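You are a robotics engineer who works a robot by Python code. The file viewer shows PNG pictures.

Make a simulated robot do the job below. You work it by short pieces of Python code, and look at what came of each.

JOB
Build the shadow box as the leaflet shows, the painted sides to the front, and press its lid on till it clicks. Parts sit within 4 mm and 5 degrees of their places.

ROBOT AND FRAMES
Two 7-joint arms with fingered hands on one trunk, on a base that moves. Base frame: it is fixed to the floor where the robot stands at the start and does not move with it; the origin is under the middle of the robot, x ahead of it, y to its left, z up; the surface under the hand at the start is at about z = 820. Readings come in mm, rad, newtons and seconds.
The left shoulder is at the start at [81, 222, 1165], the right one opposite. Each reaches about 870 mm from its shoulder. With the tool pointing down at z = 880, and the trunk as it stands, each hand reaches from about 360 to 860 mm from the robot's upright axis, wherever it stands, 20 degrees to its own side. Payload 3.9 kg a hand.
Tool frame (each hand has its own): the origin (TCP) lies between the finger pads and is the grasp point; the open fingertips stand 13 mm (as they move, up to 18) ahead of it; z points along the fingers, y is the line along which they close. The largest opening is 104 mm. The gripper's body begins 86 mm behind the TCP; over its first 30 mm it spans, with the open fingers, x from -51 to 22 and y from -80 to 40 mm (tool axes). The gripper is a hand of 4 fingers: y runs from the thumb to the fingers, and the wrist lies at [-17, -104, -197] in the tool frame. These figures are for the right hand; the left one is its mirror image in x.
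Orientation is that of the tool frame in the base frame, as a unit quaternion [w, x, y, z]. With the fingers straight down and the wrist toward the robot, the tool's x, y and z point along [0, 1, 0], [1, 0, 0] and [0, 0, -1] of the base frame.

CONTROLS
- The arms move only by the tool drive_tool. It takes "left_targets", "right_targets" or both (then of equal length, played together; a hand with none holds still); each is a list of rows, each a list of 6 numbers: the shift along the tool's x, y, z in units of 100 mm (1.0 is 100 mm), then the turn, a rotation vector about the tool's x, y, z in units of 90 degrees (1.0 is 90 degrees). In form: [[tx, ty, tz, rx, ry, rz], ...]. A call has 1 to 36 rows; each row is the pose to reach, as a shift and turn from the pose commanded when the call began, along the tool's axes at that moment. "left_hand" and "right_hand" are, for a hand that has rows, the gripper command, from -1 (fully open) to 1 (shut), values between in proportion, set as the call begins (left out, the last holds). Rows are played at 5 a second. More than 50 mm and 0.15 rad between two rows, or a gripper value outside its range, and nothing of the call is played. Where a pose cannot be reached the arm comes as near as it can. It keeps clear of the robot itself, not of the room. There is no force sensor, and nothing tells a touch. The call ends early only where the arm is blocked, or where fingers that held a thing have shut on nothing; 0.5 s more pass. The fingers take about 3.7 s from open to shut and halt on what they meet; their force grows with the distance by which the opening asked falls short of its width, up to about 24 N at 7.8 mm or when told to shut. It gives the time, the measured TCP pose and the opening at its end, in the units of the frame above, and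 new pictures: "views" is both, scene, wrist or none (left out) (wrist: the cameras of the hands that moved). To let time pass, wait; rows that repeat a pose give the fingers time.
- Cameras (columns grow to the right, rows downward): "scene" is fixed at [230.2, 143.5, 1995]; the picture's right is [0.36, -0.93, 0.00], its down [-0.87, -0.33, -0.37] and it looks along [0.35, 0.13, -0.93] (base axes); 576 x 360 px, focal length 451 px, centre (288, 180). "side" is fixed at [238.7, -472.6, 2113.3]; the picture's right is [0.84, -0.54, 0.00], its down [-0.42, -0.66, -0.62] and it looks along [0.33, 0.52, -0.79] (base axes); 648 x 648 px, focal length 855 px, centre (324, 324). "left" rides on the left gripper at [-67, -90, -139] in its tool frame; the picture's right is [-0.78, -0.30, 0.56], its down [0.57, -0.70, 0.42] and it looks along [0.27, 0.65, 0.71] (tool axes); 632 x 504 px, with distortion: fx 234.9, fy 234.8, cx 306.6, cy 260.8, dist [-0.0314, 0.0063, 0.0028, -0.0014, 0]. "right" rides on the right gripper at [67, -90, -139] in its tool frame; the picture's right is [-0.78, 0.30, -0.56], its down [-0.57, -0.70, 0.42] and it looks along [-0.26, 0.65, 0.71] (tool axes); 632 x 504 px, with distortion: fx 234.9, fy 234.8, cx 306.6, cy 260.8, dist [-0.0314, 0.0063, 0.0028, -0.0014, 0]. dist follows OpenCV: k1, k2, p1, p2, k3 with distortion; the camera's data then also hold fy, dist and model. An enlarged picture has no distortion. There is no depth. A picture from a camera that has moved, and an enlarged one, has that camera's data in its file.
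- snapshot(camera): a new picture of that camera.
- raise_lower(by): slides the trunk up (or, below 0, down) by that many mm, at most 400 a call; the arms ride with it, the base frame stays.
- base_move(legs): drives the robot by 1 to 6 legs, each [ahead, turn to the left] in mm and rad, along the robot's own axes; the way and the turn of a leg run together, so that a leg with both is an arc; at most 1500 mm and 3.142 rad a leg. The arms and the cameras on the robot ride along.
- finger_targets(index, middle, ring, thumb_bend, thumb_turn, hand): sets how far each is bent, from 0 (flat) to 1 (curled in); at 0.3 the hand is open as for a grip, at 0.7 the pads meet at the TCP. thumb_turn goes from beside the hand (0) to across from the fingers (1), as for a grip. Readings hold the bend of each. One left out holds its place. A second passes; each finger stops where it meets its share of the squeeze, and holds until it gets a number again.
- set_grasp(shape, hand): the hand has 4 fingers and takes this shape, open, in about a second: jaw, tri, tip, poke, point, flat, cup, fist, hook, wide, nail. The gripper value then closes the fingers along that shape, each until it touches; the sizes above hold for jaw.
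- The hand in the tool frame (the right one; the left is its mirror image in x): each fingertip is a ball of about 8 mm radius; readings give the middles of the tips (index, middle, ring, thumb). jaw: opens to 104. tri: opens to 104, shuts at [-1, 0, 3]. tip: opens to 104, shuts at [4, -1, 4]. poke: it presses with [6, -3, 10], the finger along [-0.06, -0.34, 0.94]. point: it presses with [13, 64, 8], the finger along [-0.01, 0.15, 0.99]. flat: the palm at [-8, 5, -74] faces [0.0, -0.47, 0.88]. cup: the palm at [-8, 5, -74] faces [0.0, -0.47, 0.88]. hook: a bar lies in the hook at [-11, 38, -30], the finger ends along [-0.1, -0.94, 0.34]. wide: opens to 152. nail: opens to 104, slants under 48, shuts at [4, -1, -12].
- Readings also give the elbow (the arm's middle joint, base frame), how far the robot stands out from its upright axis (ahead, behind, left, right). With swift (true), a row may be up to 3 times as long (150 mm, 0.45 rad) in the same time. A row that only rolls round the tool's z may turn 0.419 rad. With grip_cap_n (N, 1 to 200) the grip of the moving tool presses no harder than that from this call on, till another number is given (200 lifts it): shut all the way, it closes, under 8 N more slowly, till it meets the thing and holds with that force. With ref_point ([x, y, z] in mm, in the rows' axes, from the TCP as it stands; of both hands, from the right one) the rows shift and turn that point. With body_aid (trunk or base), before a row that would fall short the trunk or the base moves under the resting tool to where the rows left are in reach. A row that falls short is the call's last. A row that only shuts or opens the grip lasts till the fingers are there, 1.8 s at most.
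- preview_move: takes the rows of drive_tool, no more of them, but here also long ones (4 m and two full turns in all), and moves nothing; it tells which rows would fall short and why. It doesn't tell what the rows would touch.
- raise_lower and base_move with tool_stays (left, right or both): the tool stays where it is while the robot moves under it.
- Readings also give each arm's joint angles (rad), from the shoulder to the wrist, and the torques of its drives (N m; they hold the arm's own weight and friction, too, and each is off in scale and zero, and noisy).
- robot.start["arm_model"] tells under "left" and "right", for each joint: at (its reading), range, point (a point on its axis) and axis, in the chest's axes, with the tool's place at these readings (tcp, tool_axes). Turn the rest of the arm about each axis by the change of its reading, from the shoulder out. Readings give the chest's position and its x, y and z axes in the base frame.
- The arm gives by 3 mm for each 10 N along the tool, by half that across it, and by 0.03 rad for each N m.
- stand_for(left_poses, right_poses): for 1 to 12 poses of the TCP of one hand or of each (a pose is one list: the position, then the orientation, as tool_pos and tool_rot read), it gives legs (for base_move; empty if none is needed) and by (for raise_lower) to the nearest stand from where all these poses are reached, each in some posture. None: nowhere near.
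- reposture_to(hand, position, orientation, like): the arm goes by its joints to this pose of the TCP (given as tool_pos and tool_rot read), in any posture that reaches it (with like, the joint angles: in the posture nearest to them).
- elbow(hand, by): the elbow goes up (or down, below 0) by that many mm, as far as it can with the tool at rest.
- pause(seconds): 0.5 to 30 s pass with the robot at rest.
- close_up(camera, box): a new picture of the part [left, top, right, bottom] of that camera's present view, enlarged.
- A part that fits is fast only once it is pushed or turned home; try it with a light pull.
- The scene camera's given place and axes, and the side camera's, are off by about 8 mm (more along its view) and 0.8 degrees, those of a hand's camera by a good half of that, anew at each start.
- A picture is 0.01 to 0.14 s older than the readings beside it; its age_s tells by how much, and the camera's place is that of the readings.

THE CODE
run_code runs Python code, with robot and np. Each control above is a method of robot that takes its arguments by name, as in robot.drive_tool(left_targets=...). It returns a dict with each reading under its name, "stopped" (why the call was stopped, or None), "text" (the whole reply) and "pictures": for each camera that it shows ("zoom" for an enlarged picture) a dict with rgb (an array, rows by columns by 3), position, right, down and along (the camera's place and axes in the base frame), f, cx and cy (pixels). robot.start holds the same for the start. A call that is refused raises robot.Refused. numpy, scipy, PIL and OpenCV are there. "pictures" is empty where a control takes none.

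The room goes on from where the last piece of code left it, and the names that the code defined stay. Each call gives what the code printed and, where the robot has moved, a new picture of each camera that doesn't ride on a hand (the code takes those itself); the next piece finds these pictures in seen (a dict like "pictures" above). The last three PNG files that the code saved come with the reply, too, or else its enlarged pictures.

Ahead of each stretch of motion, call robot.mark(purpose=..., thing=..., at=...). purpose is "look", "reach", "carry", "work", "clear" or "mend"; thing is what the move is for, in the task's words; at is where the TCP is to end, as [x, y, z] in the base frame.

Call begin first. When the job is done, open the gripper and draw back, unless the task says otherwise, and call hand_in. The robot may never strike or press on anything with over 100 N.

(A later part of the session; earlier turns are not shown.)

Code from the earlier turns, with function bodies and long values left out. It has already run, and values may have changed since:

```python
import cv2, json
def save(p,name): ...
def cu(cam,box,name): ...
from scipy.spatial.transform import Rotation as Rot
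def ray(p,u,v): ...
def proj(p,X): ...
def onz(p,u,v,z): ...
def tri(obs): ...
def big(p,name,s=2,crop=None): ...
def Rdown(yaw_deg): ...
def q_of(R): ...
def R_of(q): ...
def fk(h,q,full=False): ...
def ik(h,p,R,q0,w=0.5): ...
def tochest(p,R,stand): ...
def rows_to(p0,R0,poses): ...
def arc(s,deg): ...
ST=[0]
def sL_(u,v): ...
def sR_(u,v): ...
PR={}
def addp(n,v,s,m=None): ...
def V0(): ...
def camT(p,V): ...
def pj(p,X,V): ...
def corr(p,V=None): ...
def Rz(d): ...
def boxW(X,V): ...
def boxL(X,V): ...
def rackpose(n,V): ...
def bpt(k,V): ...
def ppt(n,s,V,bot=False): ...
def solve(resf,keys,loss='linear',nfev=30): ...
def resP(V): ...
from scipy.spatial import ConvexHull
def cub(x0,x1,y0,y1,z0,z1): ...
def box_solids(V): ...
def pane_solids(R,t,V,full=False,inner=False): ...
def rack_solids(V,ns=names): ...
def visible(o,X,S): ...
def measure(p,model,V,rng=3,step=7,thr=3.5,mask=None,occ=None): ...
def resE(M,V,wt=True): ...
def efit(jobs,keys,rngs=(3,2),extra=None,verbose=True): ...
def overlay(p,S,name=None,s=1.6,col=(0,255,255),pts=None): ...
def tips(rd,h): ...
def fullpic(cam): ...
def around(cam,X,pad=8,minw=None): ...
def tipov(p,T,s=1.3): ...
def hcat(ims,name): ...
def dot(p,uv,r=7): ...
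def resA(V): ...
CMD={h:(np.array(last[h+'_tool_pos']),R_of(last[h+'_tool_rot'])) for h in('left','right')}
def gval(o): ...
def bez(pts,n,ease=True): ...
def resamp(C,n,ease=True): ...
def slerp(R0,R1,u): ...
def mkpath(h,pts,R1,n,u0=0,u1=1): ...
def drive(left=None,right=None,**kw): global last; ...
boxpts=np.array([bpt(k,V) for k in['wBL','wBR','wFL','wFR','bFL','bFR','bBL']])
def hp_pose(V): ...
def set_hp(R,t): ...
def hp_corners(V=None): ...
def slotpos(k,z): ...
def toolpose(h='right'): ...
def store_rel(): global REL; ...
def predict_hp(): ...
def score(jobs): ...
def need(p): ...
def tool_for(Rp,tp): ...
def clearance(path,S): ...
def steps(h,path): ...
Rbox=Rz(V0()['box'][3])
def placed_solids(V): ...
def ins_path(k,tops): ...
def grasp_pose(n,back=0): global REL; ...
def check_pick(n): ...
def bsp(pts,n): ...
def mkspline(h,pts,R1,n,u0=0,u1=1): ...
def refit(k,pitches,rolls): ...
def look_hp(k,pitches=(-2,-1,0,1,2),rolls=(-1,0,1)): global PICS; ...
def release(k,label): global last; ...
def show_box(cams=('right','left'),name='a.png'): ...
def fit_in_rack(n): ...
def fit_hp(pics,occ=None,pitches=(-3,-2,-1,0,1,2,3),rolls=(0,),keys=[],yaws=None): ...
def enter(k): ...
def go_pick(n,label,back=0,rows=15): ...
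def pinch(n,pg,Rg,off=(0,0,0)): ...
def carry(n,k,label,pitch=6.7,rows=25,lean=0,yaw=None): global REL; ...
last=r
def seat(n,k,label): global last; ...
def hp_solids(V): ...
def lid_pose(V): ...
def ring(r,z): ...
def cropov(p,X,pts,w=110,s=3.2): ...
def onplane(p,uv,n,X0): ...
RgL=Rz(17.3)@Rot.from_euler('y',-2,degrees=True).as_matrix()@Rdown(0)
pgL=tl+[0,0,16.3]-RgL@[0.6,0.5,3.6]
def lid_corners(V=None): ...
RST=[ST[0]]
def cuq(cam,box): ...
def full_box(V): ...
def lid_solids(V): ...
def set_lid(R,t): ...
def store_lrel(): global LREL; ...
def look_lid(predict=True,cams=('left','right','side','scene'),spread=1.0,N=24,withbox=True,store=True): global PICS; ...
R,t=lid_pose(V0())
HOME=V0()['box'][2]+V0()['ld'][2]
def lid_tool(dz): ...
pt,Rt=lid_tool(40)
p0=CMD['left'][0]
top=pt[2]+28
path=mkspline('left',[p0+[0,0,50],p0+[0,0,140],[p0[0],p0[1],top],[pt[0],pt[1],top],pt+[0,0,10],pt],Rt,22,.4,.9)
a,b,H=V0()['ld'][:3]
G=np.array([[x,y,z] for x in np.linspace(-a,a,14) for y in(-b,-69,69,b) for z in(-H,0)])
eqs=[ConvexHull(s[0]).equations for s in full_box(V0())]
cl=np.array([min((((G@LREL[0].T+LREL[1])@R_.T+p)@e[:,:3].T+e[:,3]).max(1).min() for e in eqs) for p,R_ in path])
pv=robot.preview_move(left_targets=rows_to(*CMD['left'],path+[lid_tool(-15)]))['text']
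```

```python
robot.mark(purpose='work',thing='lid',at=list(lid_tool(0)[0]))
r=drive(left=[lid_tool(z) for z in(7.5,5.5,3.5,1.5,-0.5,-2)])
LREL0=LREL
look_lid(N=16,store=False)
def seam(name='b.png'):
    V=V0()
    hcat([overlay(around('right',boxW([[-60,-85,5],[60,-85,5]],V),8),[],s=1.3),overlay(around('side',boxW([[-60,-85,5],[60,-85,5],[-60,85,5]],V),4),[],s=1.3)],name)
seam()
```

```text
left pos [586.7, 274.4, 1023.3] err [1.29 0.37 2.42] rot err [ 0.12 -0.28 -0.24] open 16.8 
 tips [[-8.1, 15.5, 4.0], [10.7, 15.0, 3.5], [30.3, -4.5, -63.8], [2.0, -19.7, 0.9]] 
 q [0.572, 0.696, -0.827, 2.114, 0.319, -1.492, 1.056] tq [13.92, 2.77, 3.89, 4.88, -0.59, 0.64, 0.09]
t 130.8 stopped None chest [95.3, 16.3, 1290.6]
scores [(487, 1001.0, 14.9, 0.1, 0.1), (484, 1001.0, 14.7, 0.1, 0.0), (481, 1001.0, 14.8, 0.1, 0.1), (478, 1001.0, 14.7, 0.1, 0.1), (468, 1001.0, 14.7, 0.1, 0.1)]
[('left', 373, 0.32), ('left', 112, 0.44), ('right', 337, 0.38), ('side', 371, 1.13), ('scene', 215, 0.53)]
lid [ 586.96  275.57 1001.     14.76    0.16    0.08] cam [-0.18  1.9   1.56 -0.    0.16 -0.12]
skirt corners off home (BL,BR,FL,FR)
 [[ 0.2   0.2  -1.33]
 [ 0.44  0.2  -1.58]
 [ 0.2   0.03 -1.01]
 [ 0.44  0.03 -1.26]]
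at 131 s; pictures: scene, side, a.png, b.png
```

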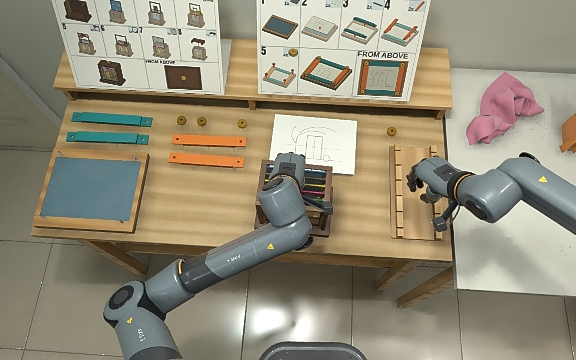

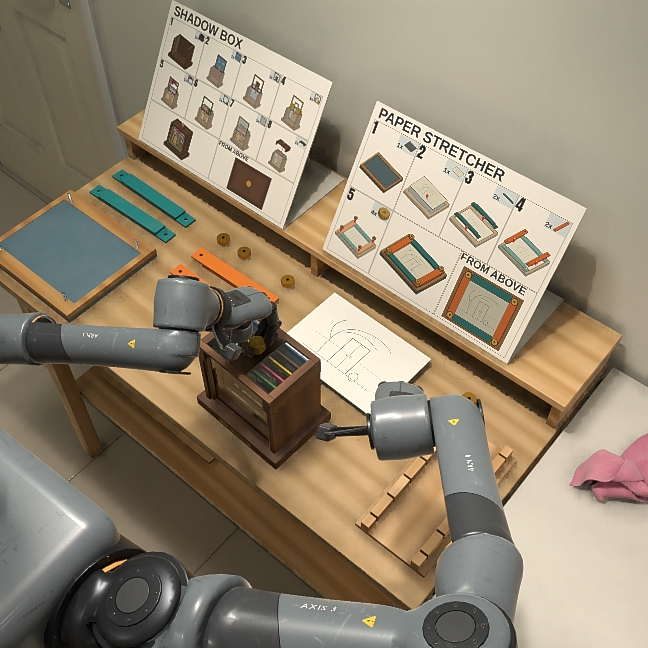

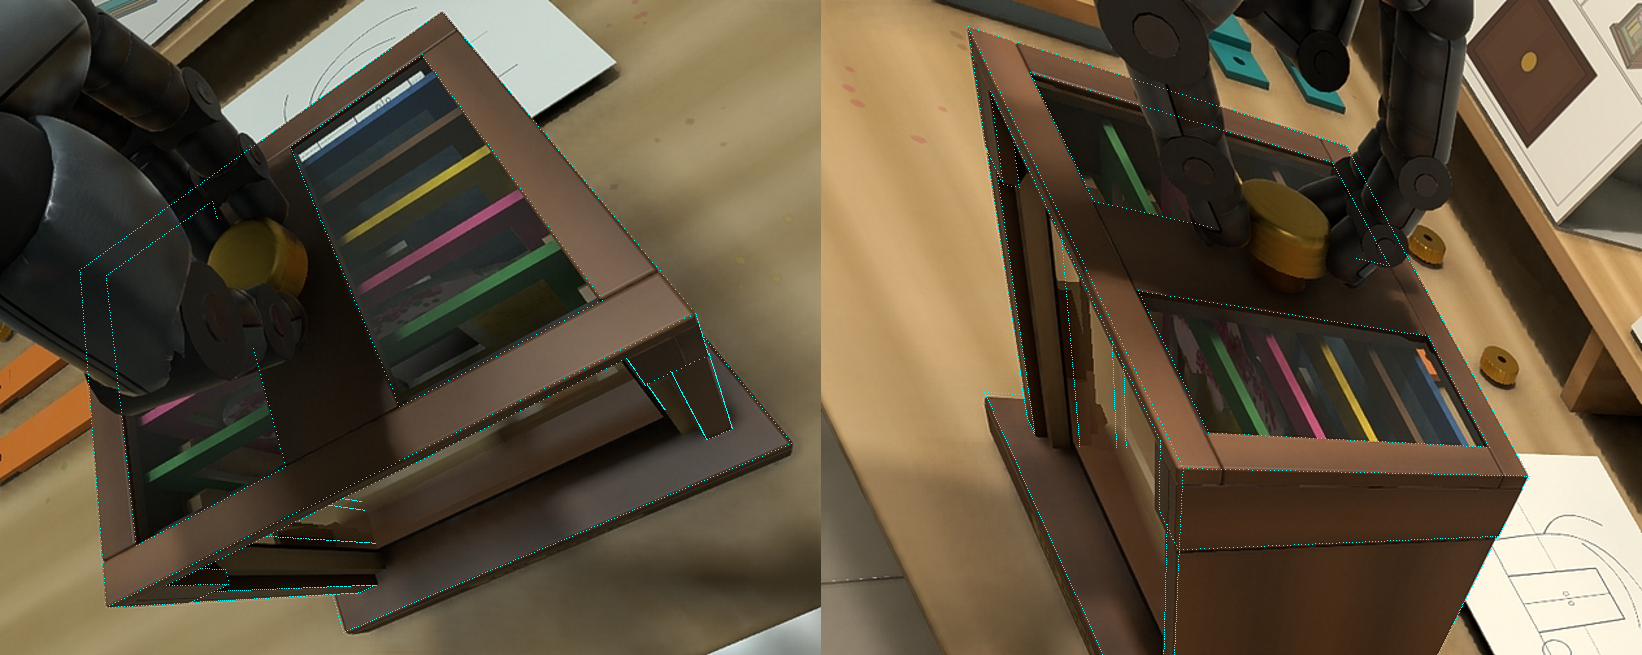

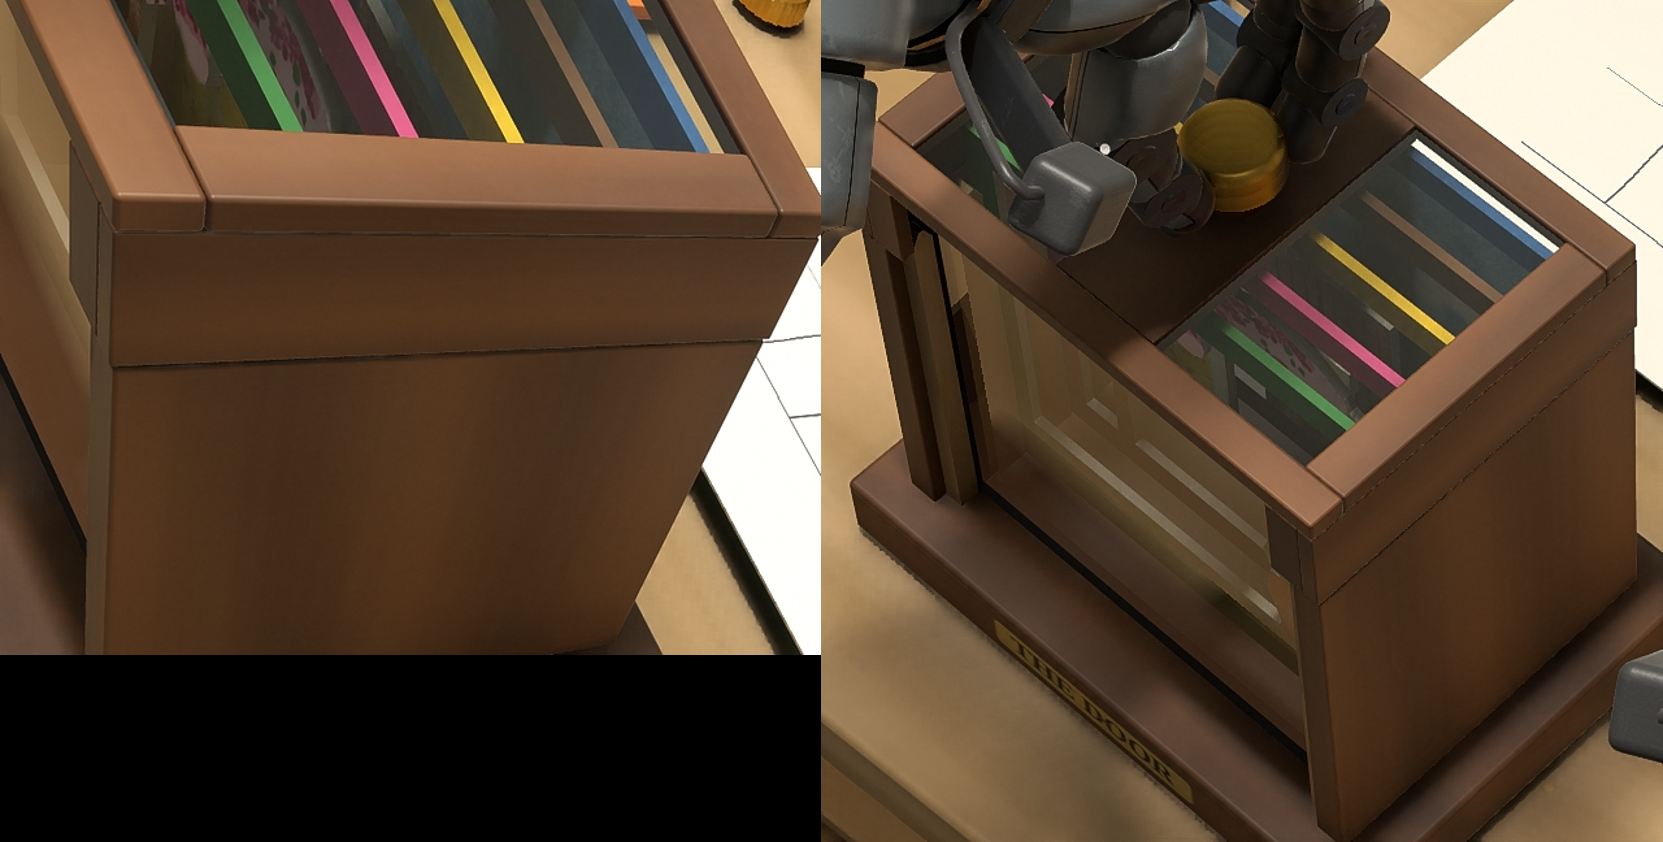

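```python
TQ0=np.array([16.5,2.3,5.2,5.6,-1.16,0.85,0.17])
def force(r,h='left'):
    q=np.array(r[h+'_joint angles']); p=fk(h,q)[0]; J=np.stack([(fk(h,q+1e-4*np.eye(7)[i])[0]-p)/1e-4/1000 for i in range(7)],1)
    d=np.array(r[h+'_joint torques'])-TQ0; w=np.array([1,1,1.5,1.5,5,5,5])
    return np.linalg.lstsq(J.T*w[:,None],d*w,rcond=None)[0]
print('force now',force(last))
pr0=around('right',boxW([[-60,-85,5],[60,-85,5],[60,-85,40]],V0()),8)
r=drive(left=[lid_tool(z) for z in(-4,-6,-8,-9.5,-10,-10)])
print('force',force(r))
look_lid(False,N=8,store=False); seam()
R,t=lid_pose(V0()); print((tips(last,'left')[[0,1,3]]-t)@R)
```

```text
force now [-0.36 -0.08 -3.78]
left pos [586.6, 275.0, 1024.0] err [ 1.19  0.97 11.12] rot err [ 0.05 -0.94 -0.24] open 16.6 
 tips [[-8.1, 15.5, 4.0], [10.7, 15.0, 3.5], [30.3, -4.5, -63.8], [-1.0, -19.0, 1.7]] 
 q [0.567, 0.696, -0.831, 2.112, 0.307, -1.484, 1.058] tq [7.66, 2.96, 0.72, 2.33, 0.93, -0.46, -0.07]
t 132.1 stopped None chest [94.6, 15.9, 1291.6]
force [ -2.64   1.4  -13.35]
scores [(541, 1000.0, 14.6, -0.3, 0.4), (538, 1000.0, 14.6, -0.2, 0.4), (530, 1000.0, 14.6, -0.3, 0.4), (518, 1000.0, 14.6, -0.3, 0.4), (499, 1000.0, 14.6, -0.3, 0.4)]
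[('left', 386, 0.37), ('left', 112, 0.35), ('right', 298, 0.34), ('side', 316, 0.6), ('scene', 200, 0.34)]
lid [ 587.43  275.65 1000.05   14.6    -0.18    0.49] cam [-0.95  0.65  1.42 -0.22  0.21  0.09]
skirt corners off home (BL,BR,FL,FR)
 [[ 1.11  0.26 -1.33]
 [ 0.91  0.27 -2.79]
 [ 1.11  0.4  -1.69]
 [ 0.91  0.41 -3.16]]
[[ 14.93  -8.1   20.9 ]
 [ 14.1   10.69  21.12]
 [-19.75  -1.55  21.27]]
at 132 s; pictures: scene, side, a.png, b.png
```

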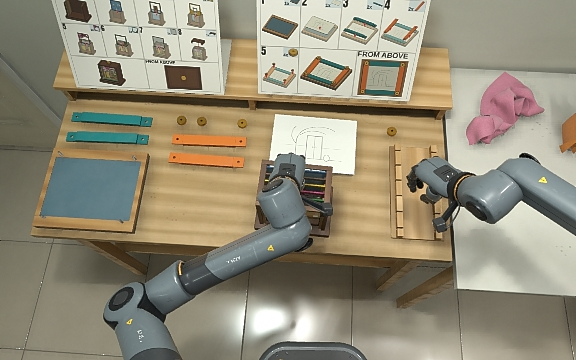

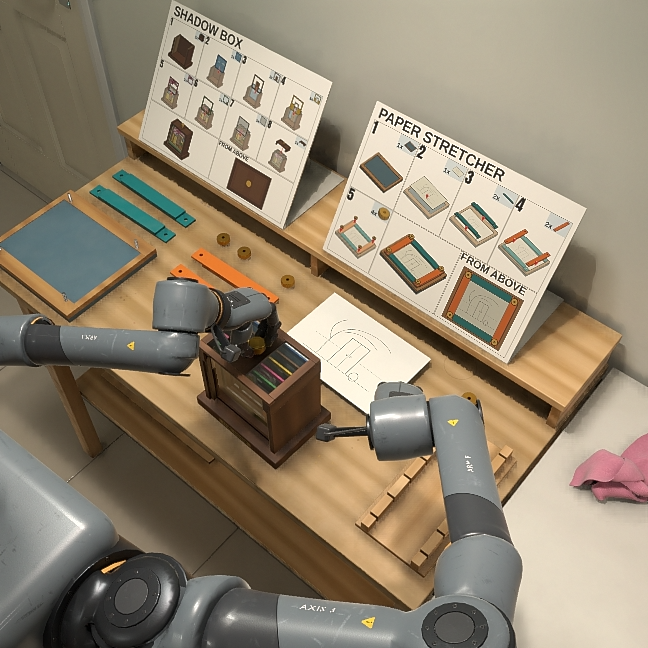

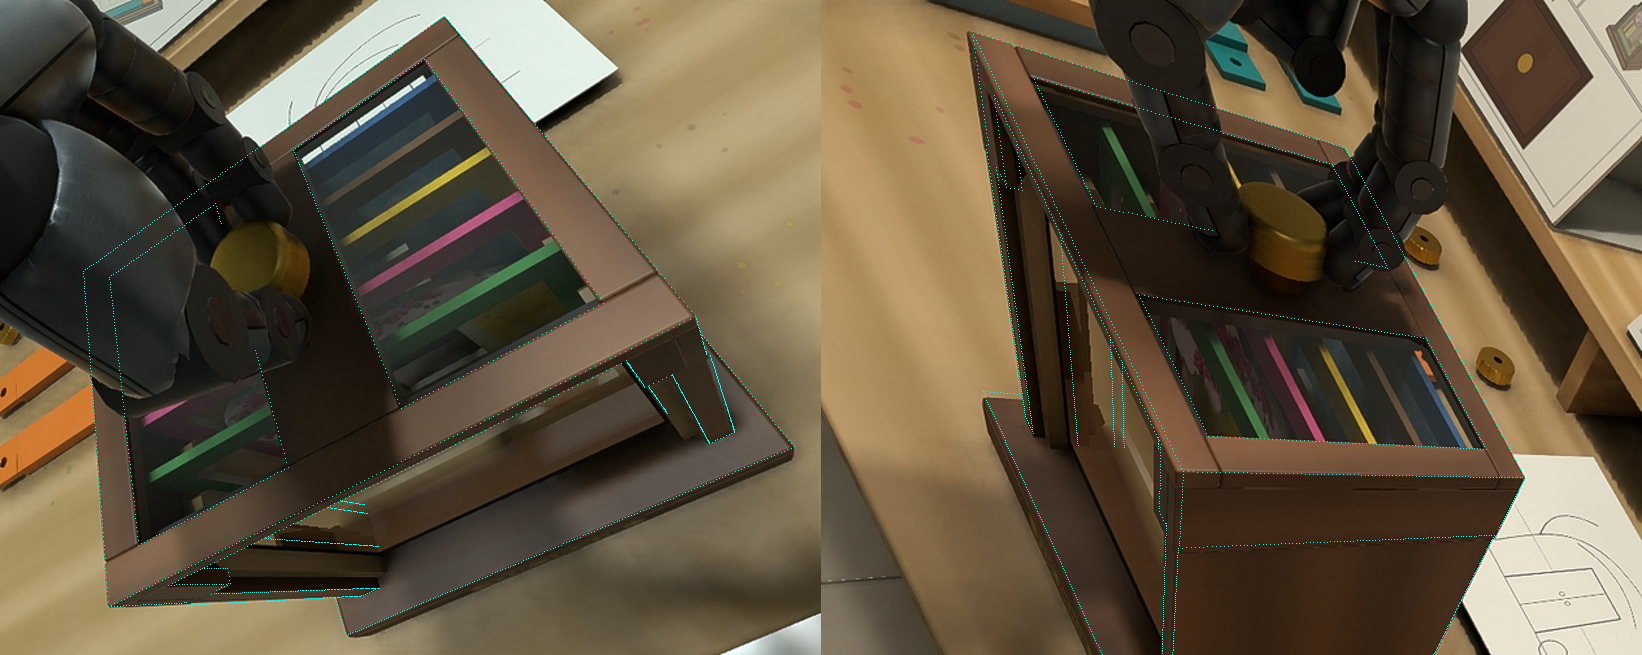

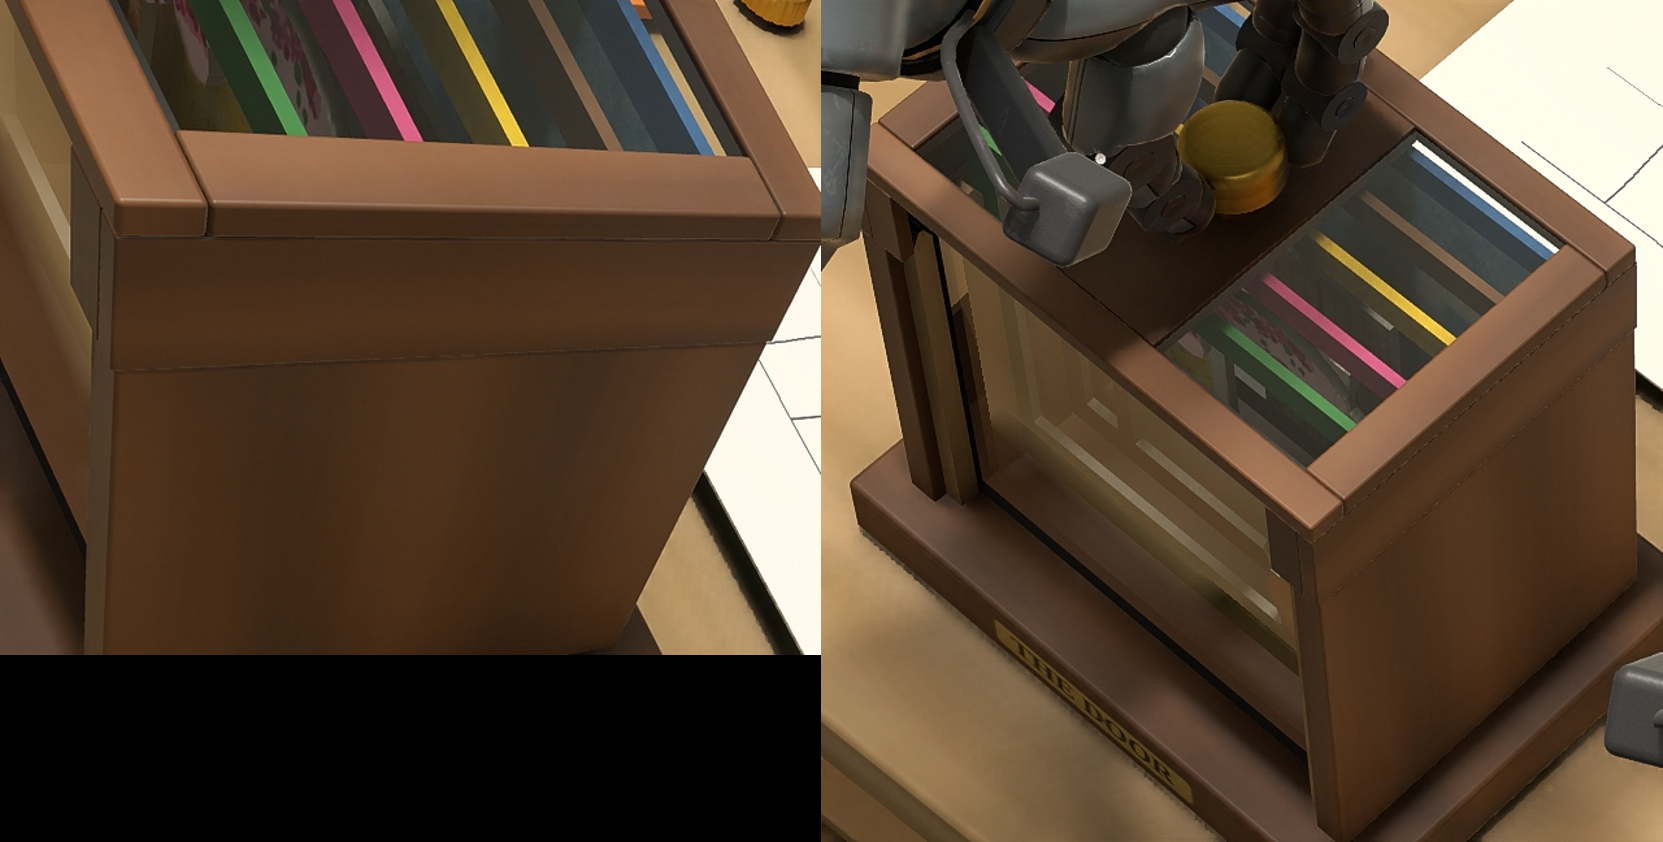

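```python
r=drive(left=[lid_tool(z) for z in(-12.5,-15,-17)])
print('force',force(r)); seam('c.png')
if not r['stopped']:
    r=drive(left=[lid_tool(z) for z in(-13,-8,-4,-1,1,2.5)])
    print('force',force(r))
look_lid(False,N=8,store=False); seam()
R,t=lid_pose(V0()); print((tips(last,'left')[[0,1,3]]-t)@R)
```

```text
left pos [587.7, 275.4, 1021.3] err [ 2.29  1.37 15.42] rot err [ 0.09 -1.27 -0.15] open 17.0 
 tips [[-8.1, 15.5, 4.0], [10.6, 15.8, 2.6], [30.3, -4.5, -63.8], [-1.0, -19.0, 1.7]] 
 q [0.565, 0.693, -0.834, 2.103, 0.298, -1.475, 1.058] tq [4.22, 1.33, -1.57, 0.32, 1.89, -0.51, 0.0]
t 133.0 stopped None chest [92.5, 15.6, 1292.9]
force [ -0.8   -0.62 -20.92]
left pos [587.9, 274.7, 1023.2] err [ 2.49  0.67 -2.18] rot err [ 0.01 -0.05 -0.24] open 16.2 
 tips [[-8.1, 15.5, 4.0], [10.3, 15.8, 4.3], [30.3, -4.5, -63.8], [-0.5, -19.2, 3.2]] 
 q [0.572, 0.693, -0.824, 2.114, 0.325, -1.499, 1.049] tq [21.81, 1.25, 6.87, 8.14, -1.86, 1.78, 0.36]
t 134.3 stopped None chest [97.4, 17.0, 1291.3]
force [-0.25 -2.48  7.41]
scores [(646, 1000.7, 14.5, -0.1, 0.2), (638, 1000.7, 14.5, -0.1, 0.2), (638, 1000.7, 14.5, -0.1, 0.2), (638, 1000.7, 14.5, -0.1, 0.2), (637, 1000.7, 14.5, -0.1, 0.2)]
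[('left', 392, 0.38), ('left', 108, 0.26), ('right', 383, 0.52), ('side', 378, 0.38), ('scene', 208, 0.28)]
lid [ 587.07  276.1  1000.7    14.5     0.01    0.2 ] cam [-0.93  0.52  1.48 -0.17  0.15  0.03]
skirt corners off home (BL,BR,FL,FR)
 [[ 0.91  0.5  -1.31]
 [ 0.39  0.5  -1.89]
 [ 0.91  0.85 -1.29]
 [ 0.39  0.85 -1.88]]
[[ 16.25  -9.32  19.19]
 [ 16.23   9.08  18.81]
 [-18.58  -2.34  18.52]]
at 134 s; pictures: scene, side, c.png, a.png, b.png
```

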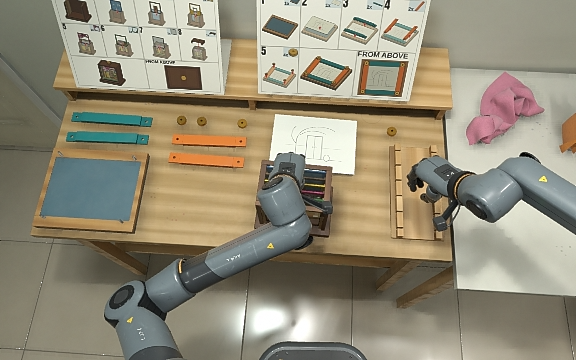

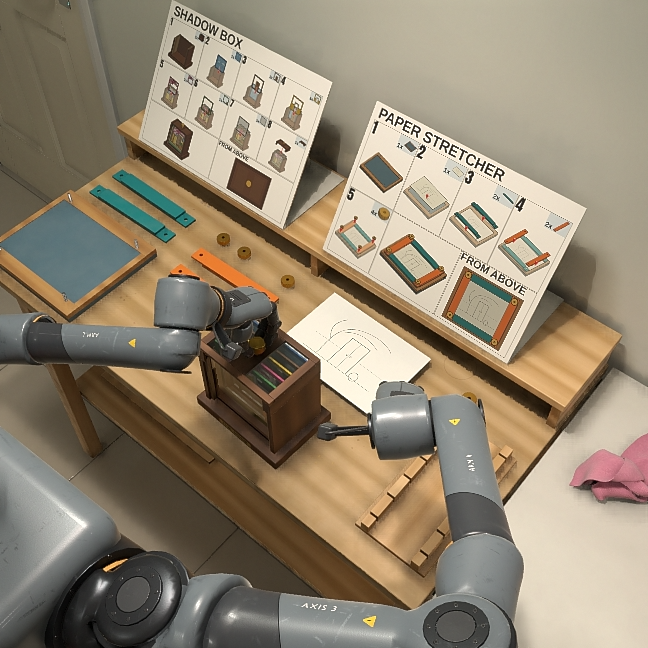

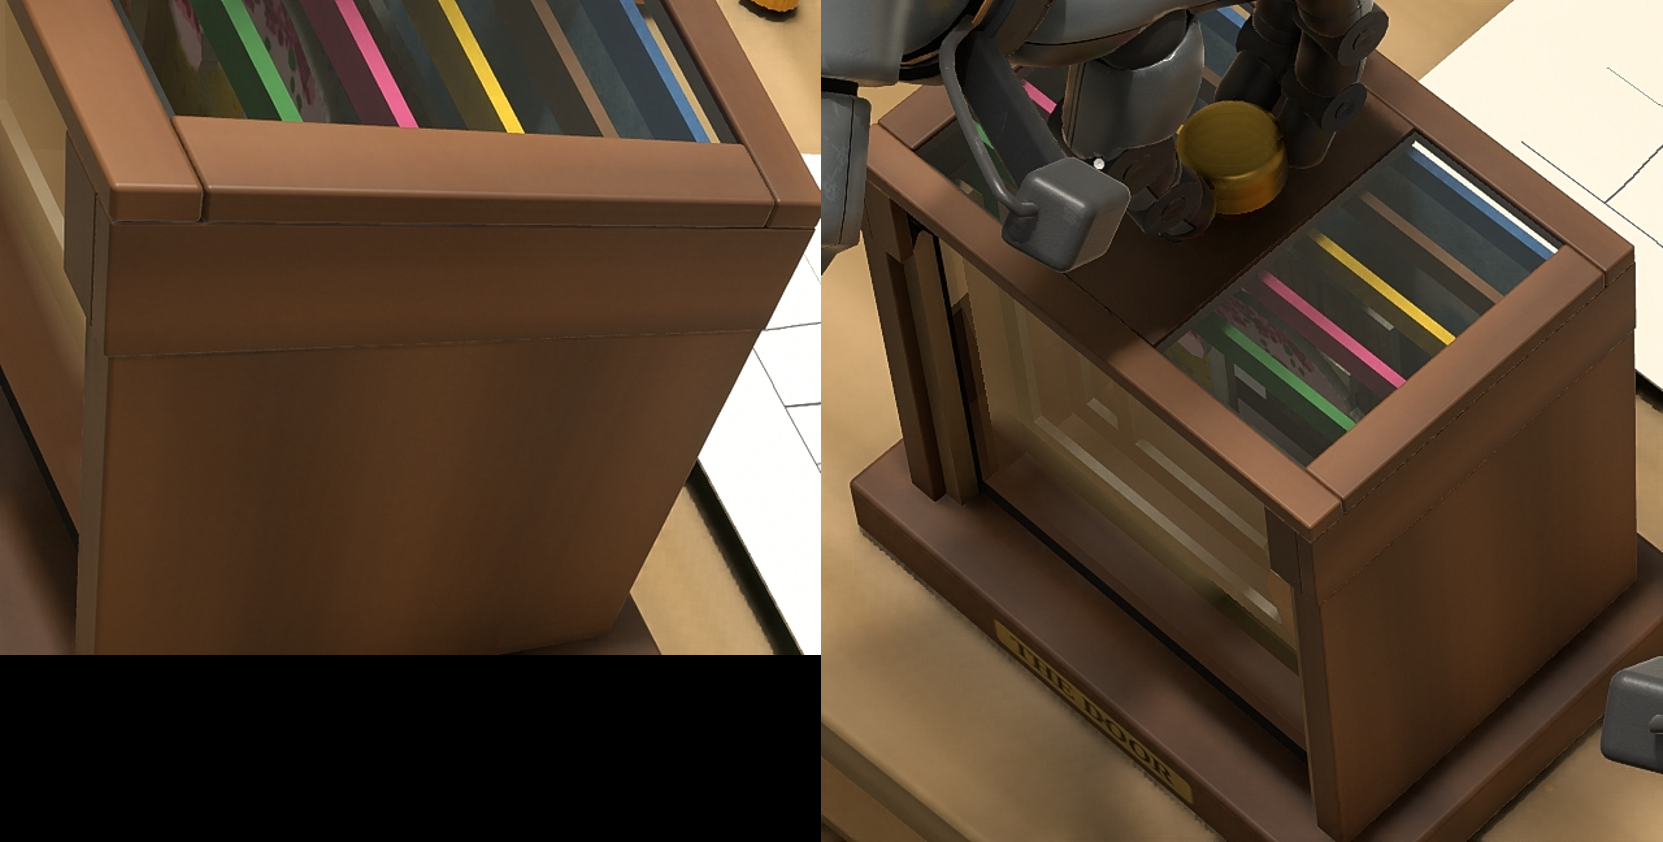

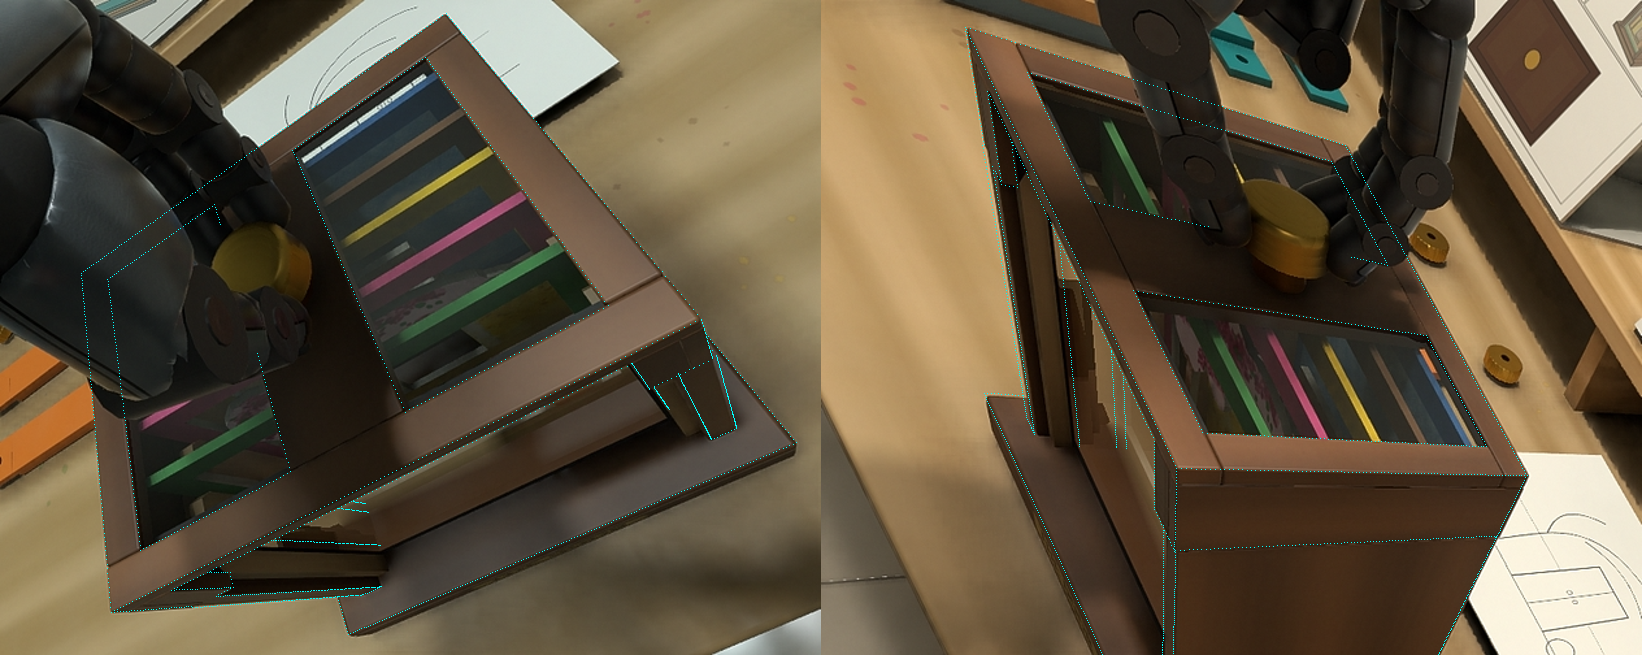

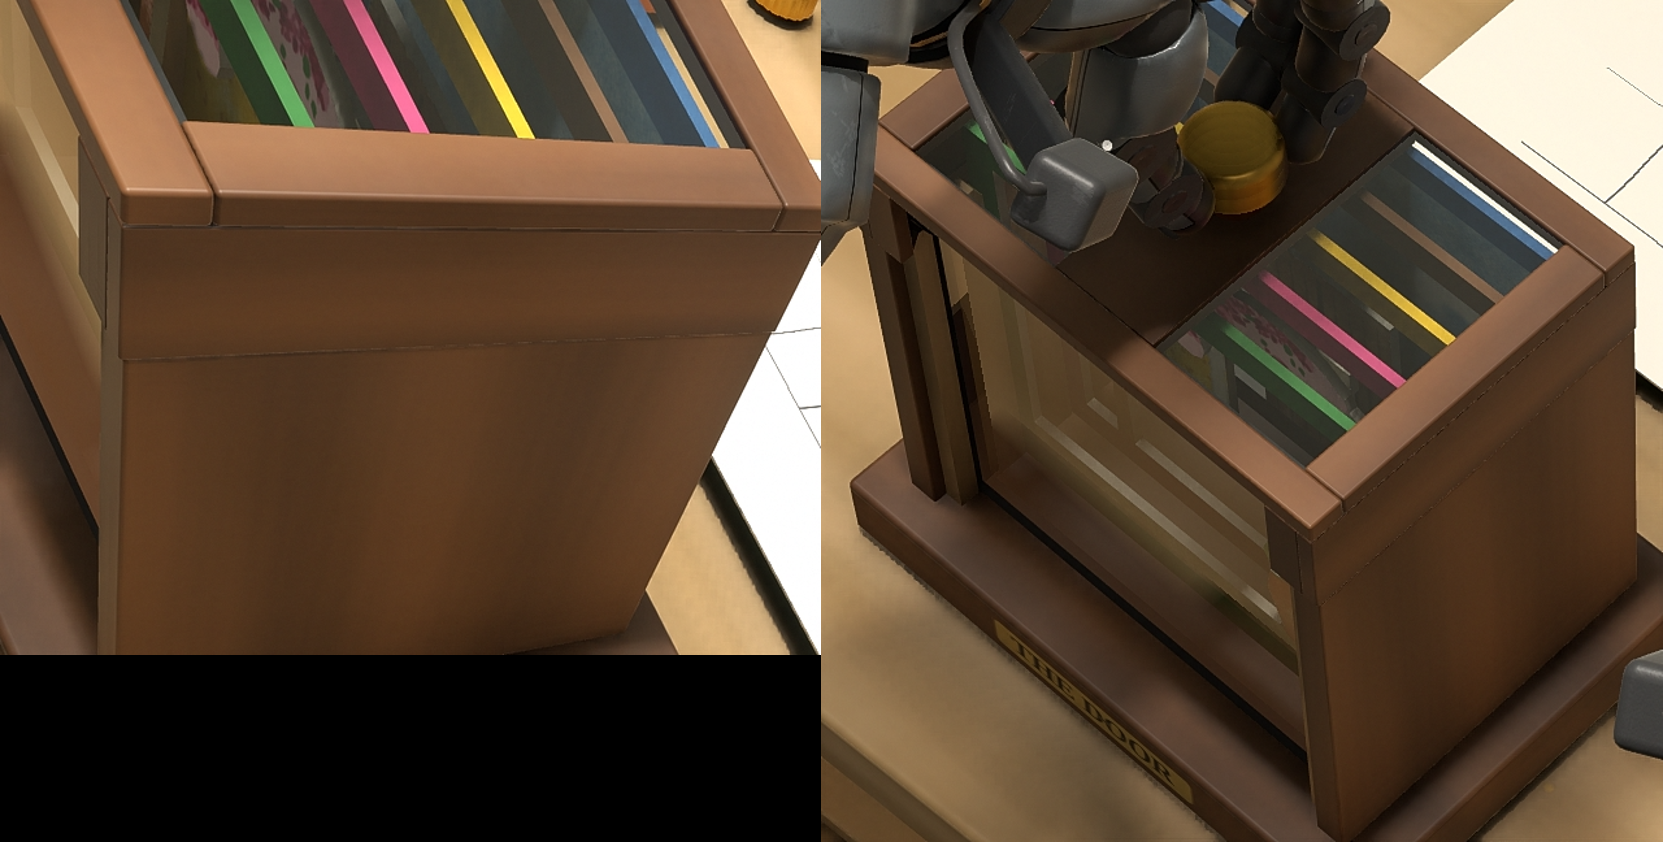

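```python
pe=np.array([540,450,1120.])
robot.mark(purpose='clear',thing='lid',at=list(pe))
r=drive(left=[CMD['left']],left_hand=gval(44))
p0,R0=CMD['left']
lp=mkpath('left',[p0+[0,0,60],p0+[0,0,95],pe],Rdown(10),13,.3,1)
r=drive(left=lp,right=[CMD['right']]*13,left_hand=-1,right_hand=-1); RST[0]=None
V=V0(); X=np.r_[boxpts,boxpts[:4]+[0,0,60]]
pics=[around(c,X,8) for c in('side','scene','left','right')]
hcat([overlay(p,[],s=1.4) for p in pics[:2]],'a.png'); hcat([overlay(p,[],s=1.4) for p in pics[2:]],'b.png')
b0=PR['box'][0].copy(); set_lid(*lid_pose(V))
efit([(p,lid_solids) for p in pics[:2]]+[(p,box_solids,dict(occ=lid_solids(V)+placed_solids(V))) for p in pics[:2]],['lid','box'],(3,2))
print('box moved',PR['box'][0]-b0,'lid',PR['lid'][0],'box',PR['box'][0])
```

```text
left pos [587.8, 275.6, 1026.9] err [2.39 1.57 1.52] rot err [ 0.05 -0.37 -0.15] open 43.4 
 tips [[-9.1, 29.7, 4.1], [11.3, 30.1, 3.8], [30.2, -6.2, -54.0], [-0.4, -30.9, 2.5]] 
 q [0.576, 0.691, -0.82, 2.115, 0.326, -1.503, 1.049] tq [16.04, 3.16, 5.08, 5.81, -1.02, 0.62, 0.08]
t 135.9 stopped None chest [95.1, 16.3, 1292.3]
left pos [541.9, 450.2, 1121.1] err [1.9 0.2 1.1] rot err [-0.13 -0.34  0.23] open 101.1 
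 tips [[-12.4, 59.5, 3.0], [10.3, 60.0, 3.9], [30.2, -6.2, -54.0], [0.9, -59.9, 0.2]] 
 q [0.412, 1.0, -0.236, 2.159, 0.866, -1.468, 0.581] tq [16.04, 9.06, 5.6, 3.56, -0.74, 0.94, 0.06]
right pos [648.4, 4.7, 1061.3] err [-1.6 -0.3  1.3] rot err [-0.25 -0.02 -0.31] open 103.1 
 tips [[12.6, 57.5, 3.5], [-10.7, 59.6, 3.8], [-29.7, -7.5, -53.7], [0.1, -60.0, 0.9]] 
 q [1.709, 1.581, -1.927, 1.993, -1.557, 0.534, -2.873] tq [11.22, 2.17, 8.99, -1.97, 0.83, -0.45, 0.08]
t 138.8 stopped None chest [94.9, 16.5, 1292.6]
[('side', 395, 0.14), ('scene', 273, 0.25), ('side', 248, 0.21), ('scene', 99, 0.16)]
box moved [ 0.14  0.37 -1.18  0.08] lid [ 586.9   275.35 1002.8    14.53   -0.14    0.12] box [586.71 275.77 964.44  14.75]
at 139 s; pictures: scene, side, a.png, b.png
```

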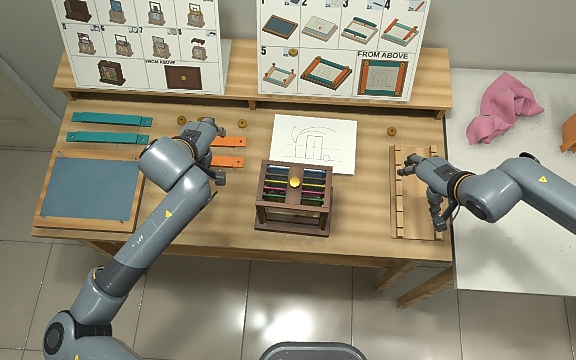

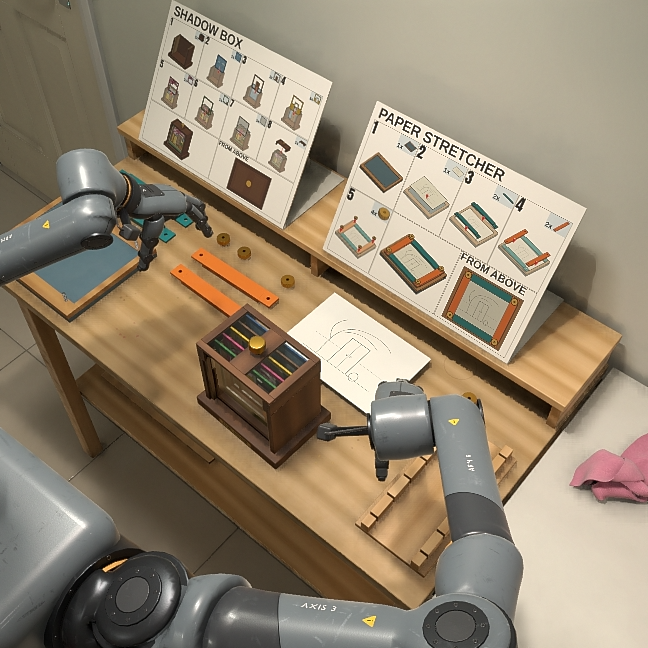

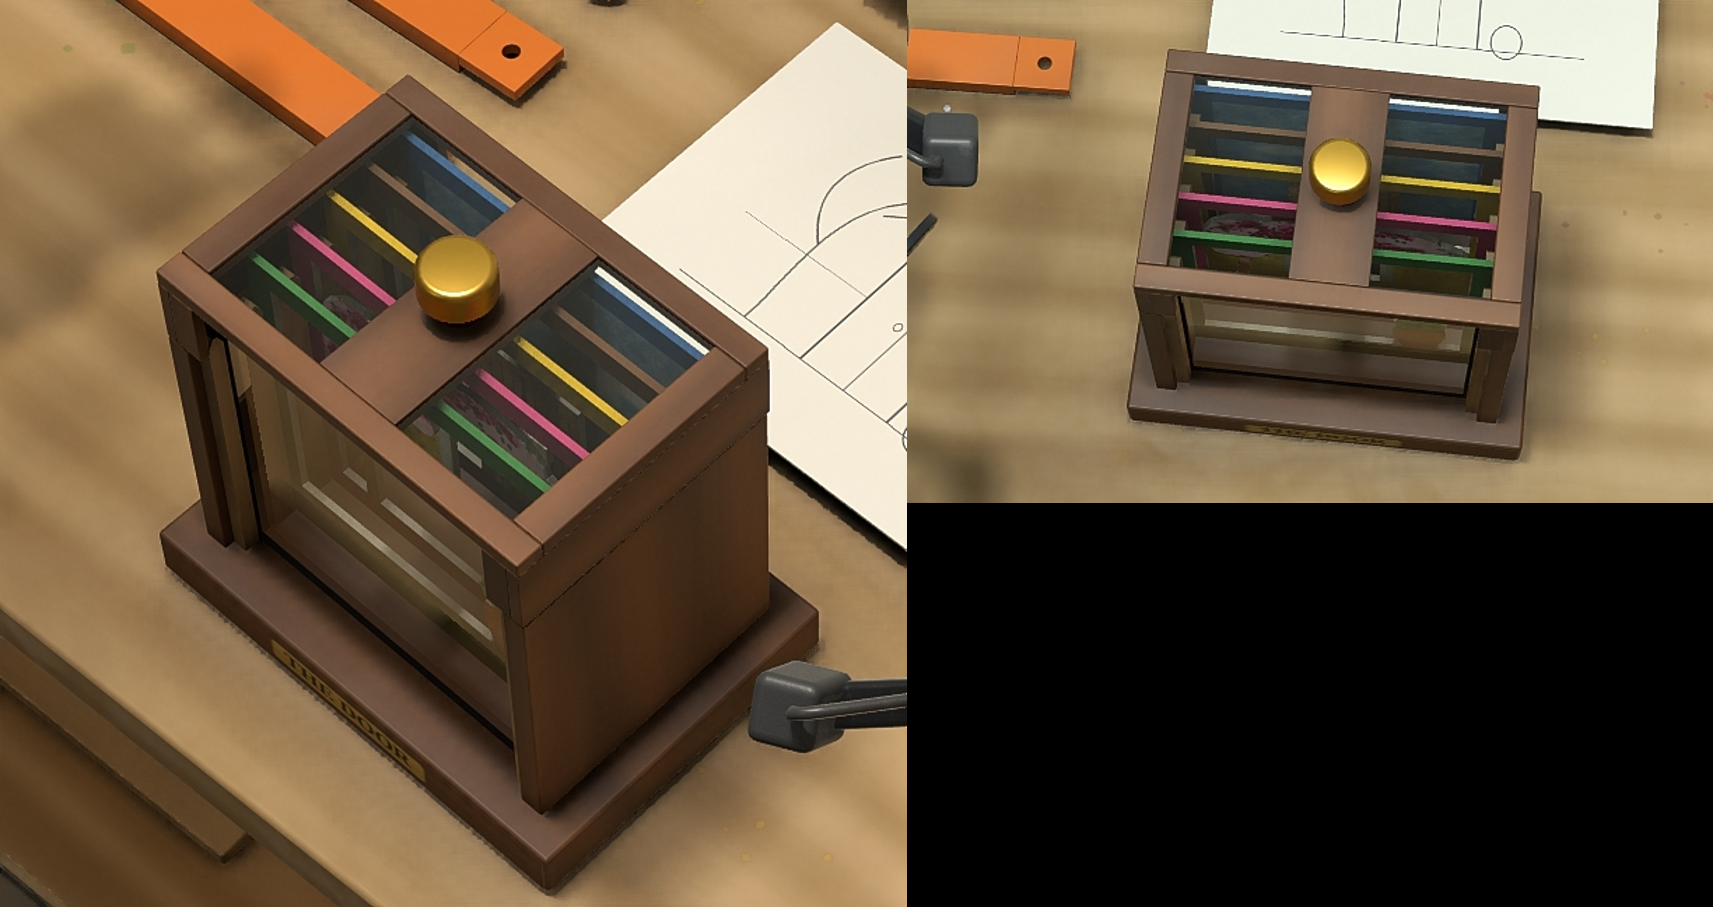

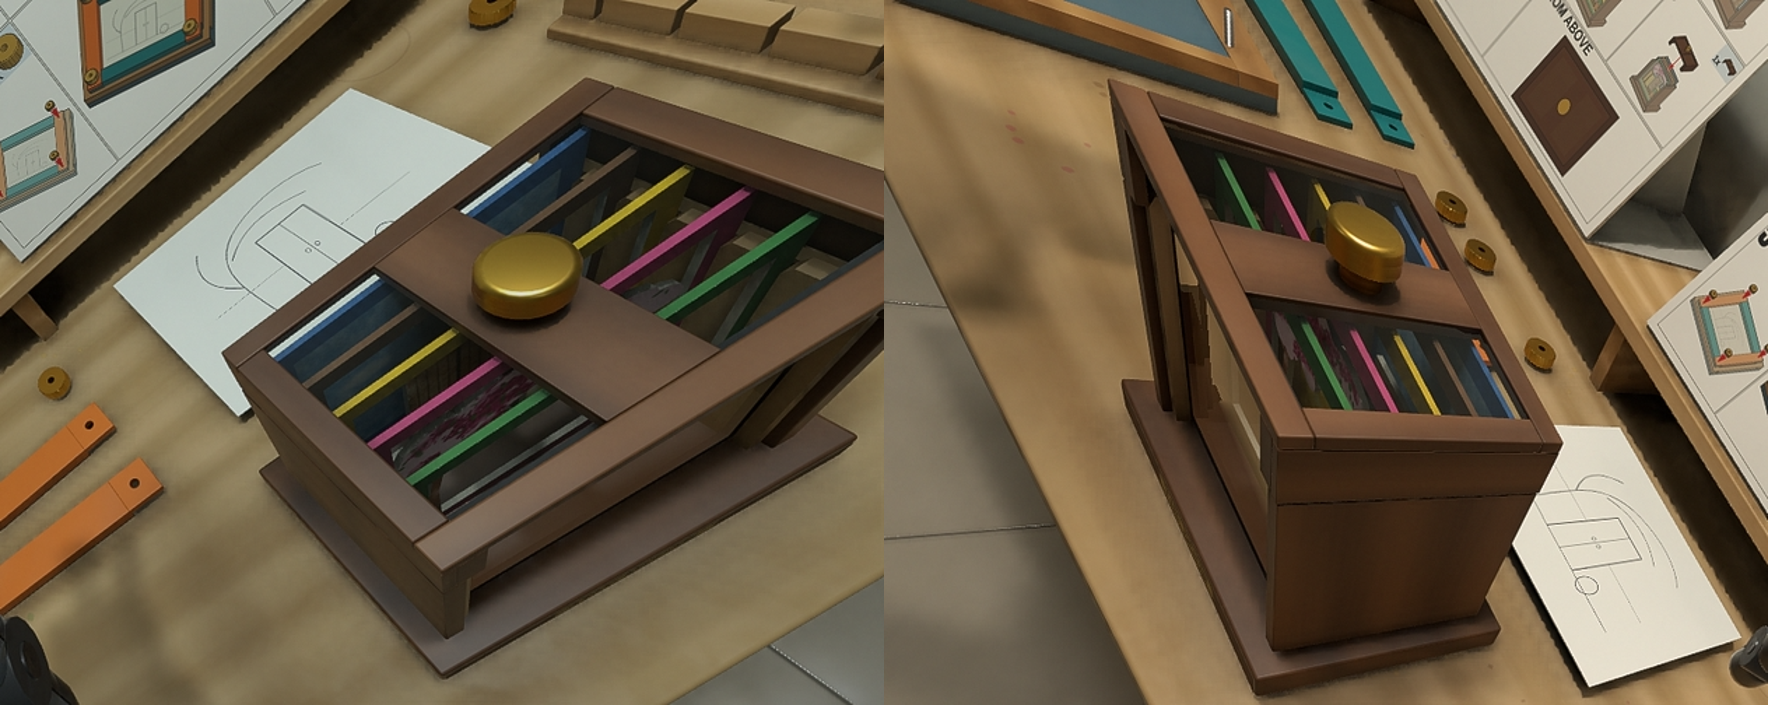

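```python
PR['box'][0]=b0; seam('b.png')
old=PICS[2]; new=pics[0]
s=old['f']/new['f']; A=np.array([[s,0,old['cx']-.5-s*(new['cx']-.5)],[0,s,old['cy']-.5-s*(new['cy']-.5)]])
w=cv2.warpAffine(new['rgb'],A,old['rgb'].shape[1::-1],flags=cv2.INTER_CUBIC); V=V0()
for nm,X in[('lid FR',[-58,-85,35]),('lid BR',[58,-85,35]),('lid FL',[-58,85,35]),('base FL',[-68,98,-121]),('wall foot FL',[-57,80,-121])]:
    u,v=np.round(pj(old,boxW(X,V),V)[0]).astype(int); k=18
    a=cv2.cvtColor(old['rgb'][v-k:v+k,u-k:u+k],cv2.COLOR_RGB2GRAY).astype(np.float32); b=cv2.cvtColor(w[v-k:v+k,u-k:u+k],cv2.COLOR_RGB2GRAY).astype(np.float32)
    c,Wm=cv2.findTransformECC(a,b,np.eye(2,3,dtype=np.float32),cv2.MOTION_TRANSLATION); print(nm,Wm[:,2],round(c,3),'px per mm up',pj(old,boxW(X,V)+[0,0,1],V)[0]-pj(old,boxW(X,V),V)[0])
```

```text
lid FR [ 0.98 -1.74] 0.998 px per mm up [-0.15 -1.6 ]
lid BR [ 0.94 -1.31] 0.975 px per mm up [-0.01 -1.66]
lid FL [-0.9   8.26] 0.735 px per mm up [-0.33 -1.67]
base FL [ 0.05 -0.02] 0.998 px per mm up [-0.3  -1.42]
wall foot FL [-0.1  -0.43] 0.989 px per mm up [-0.28 -1.41]
at 139 s; pictures: b.png
```

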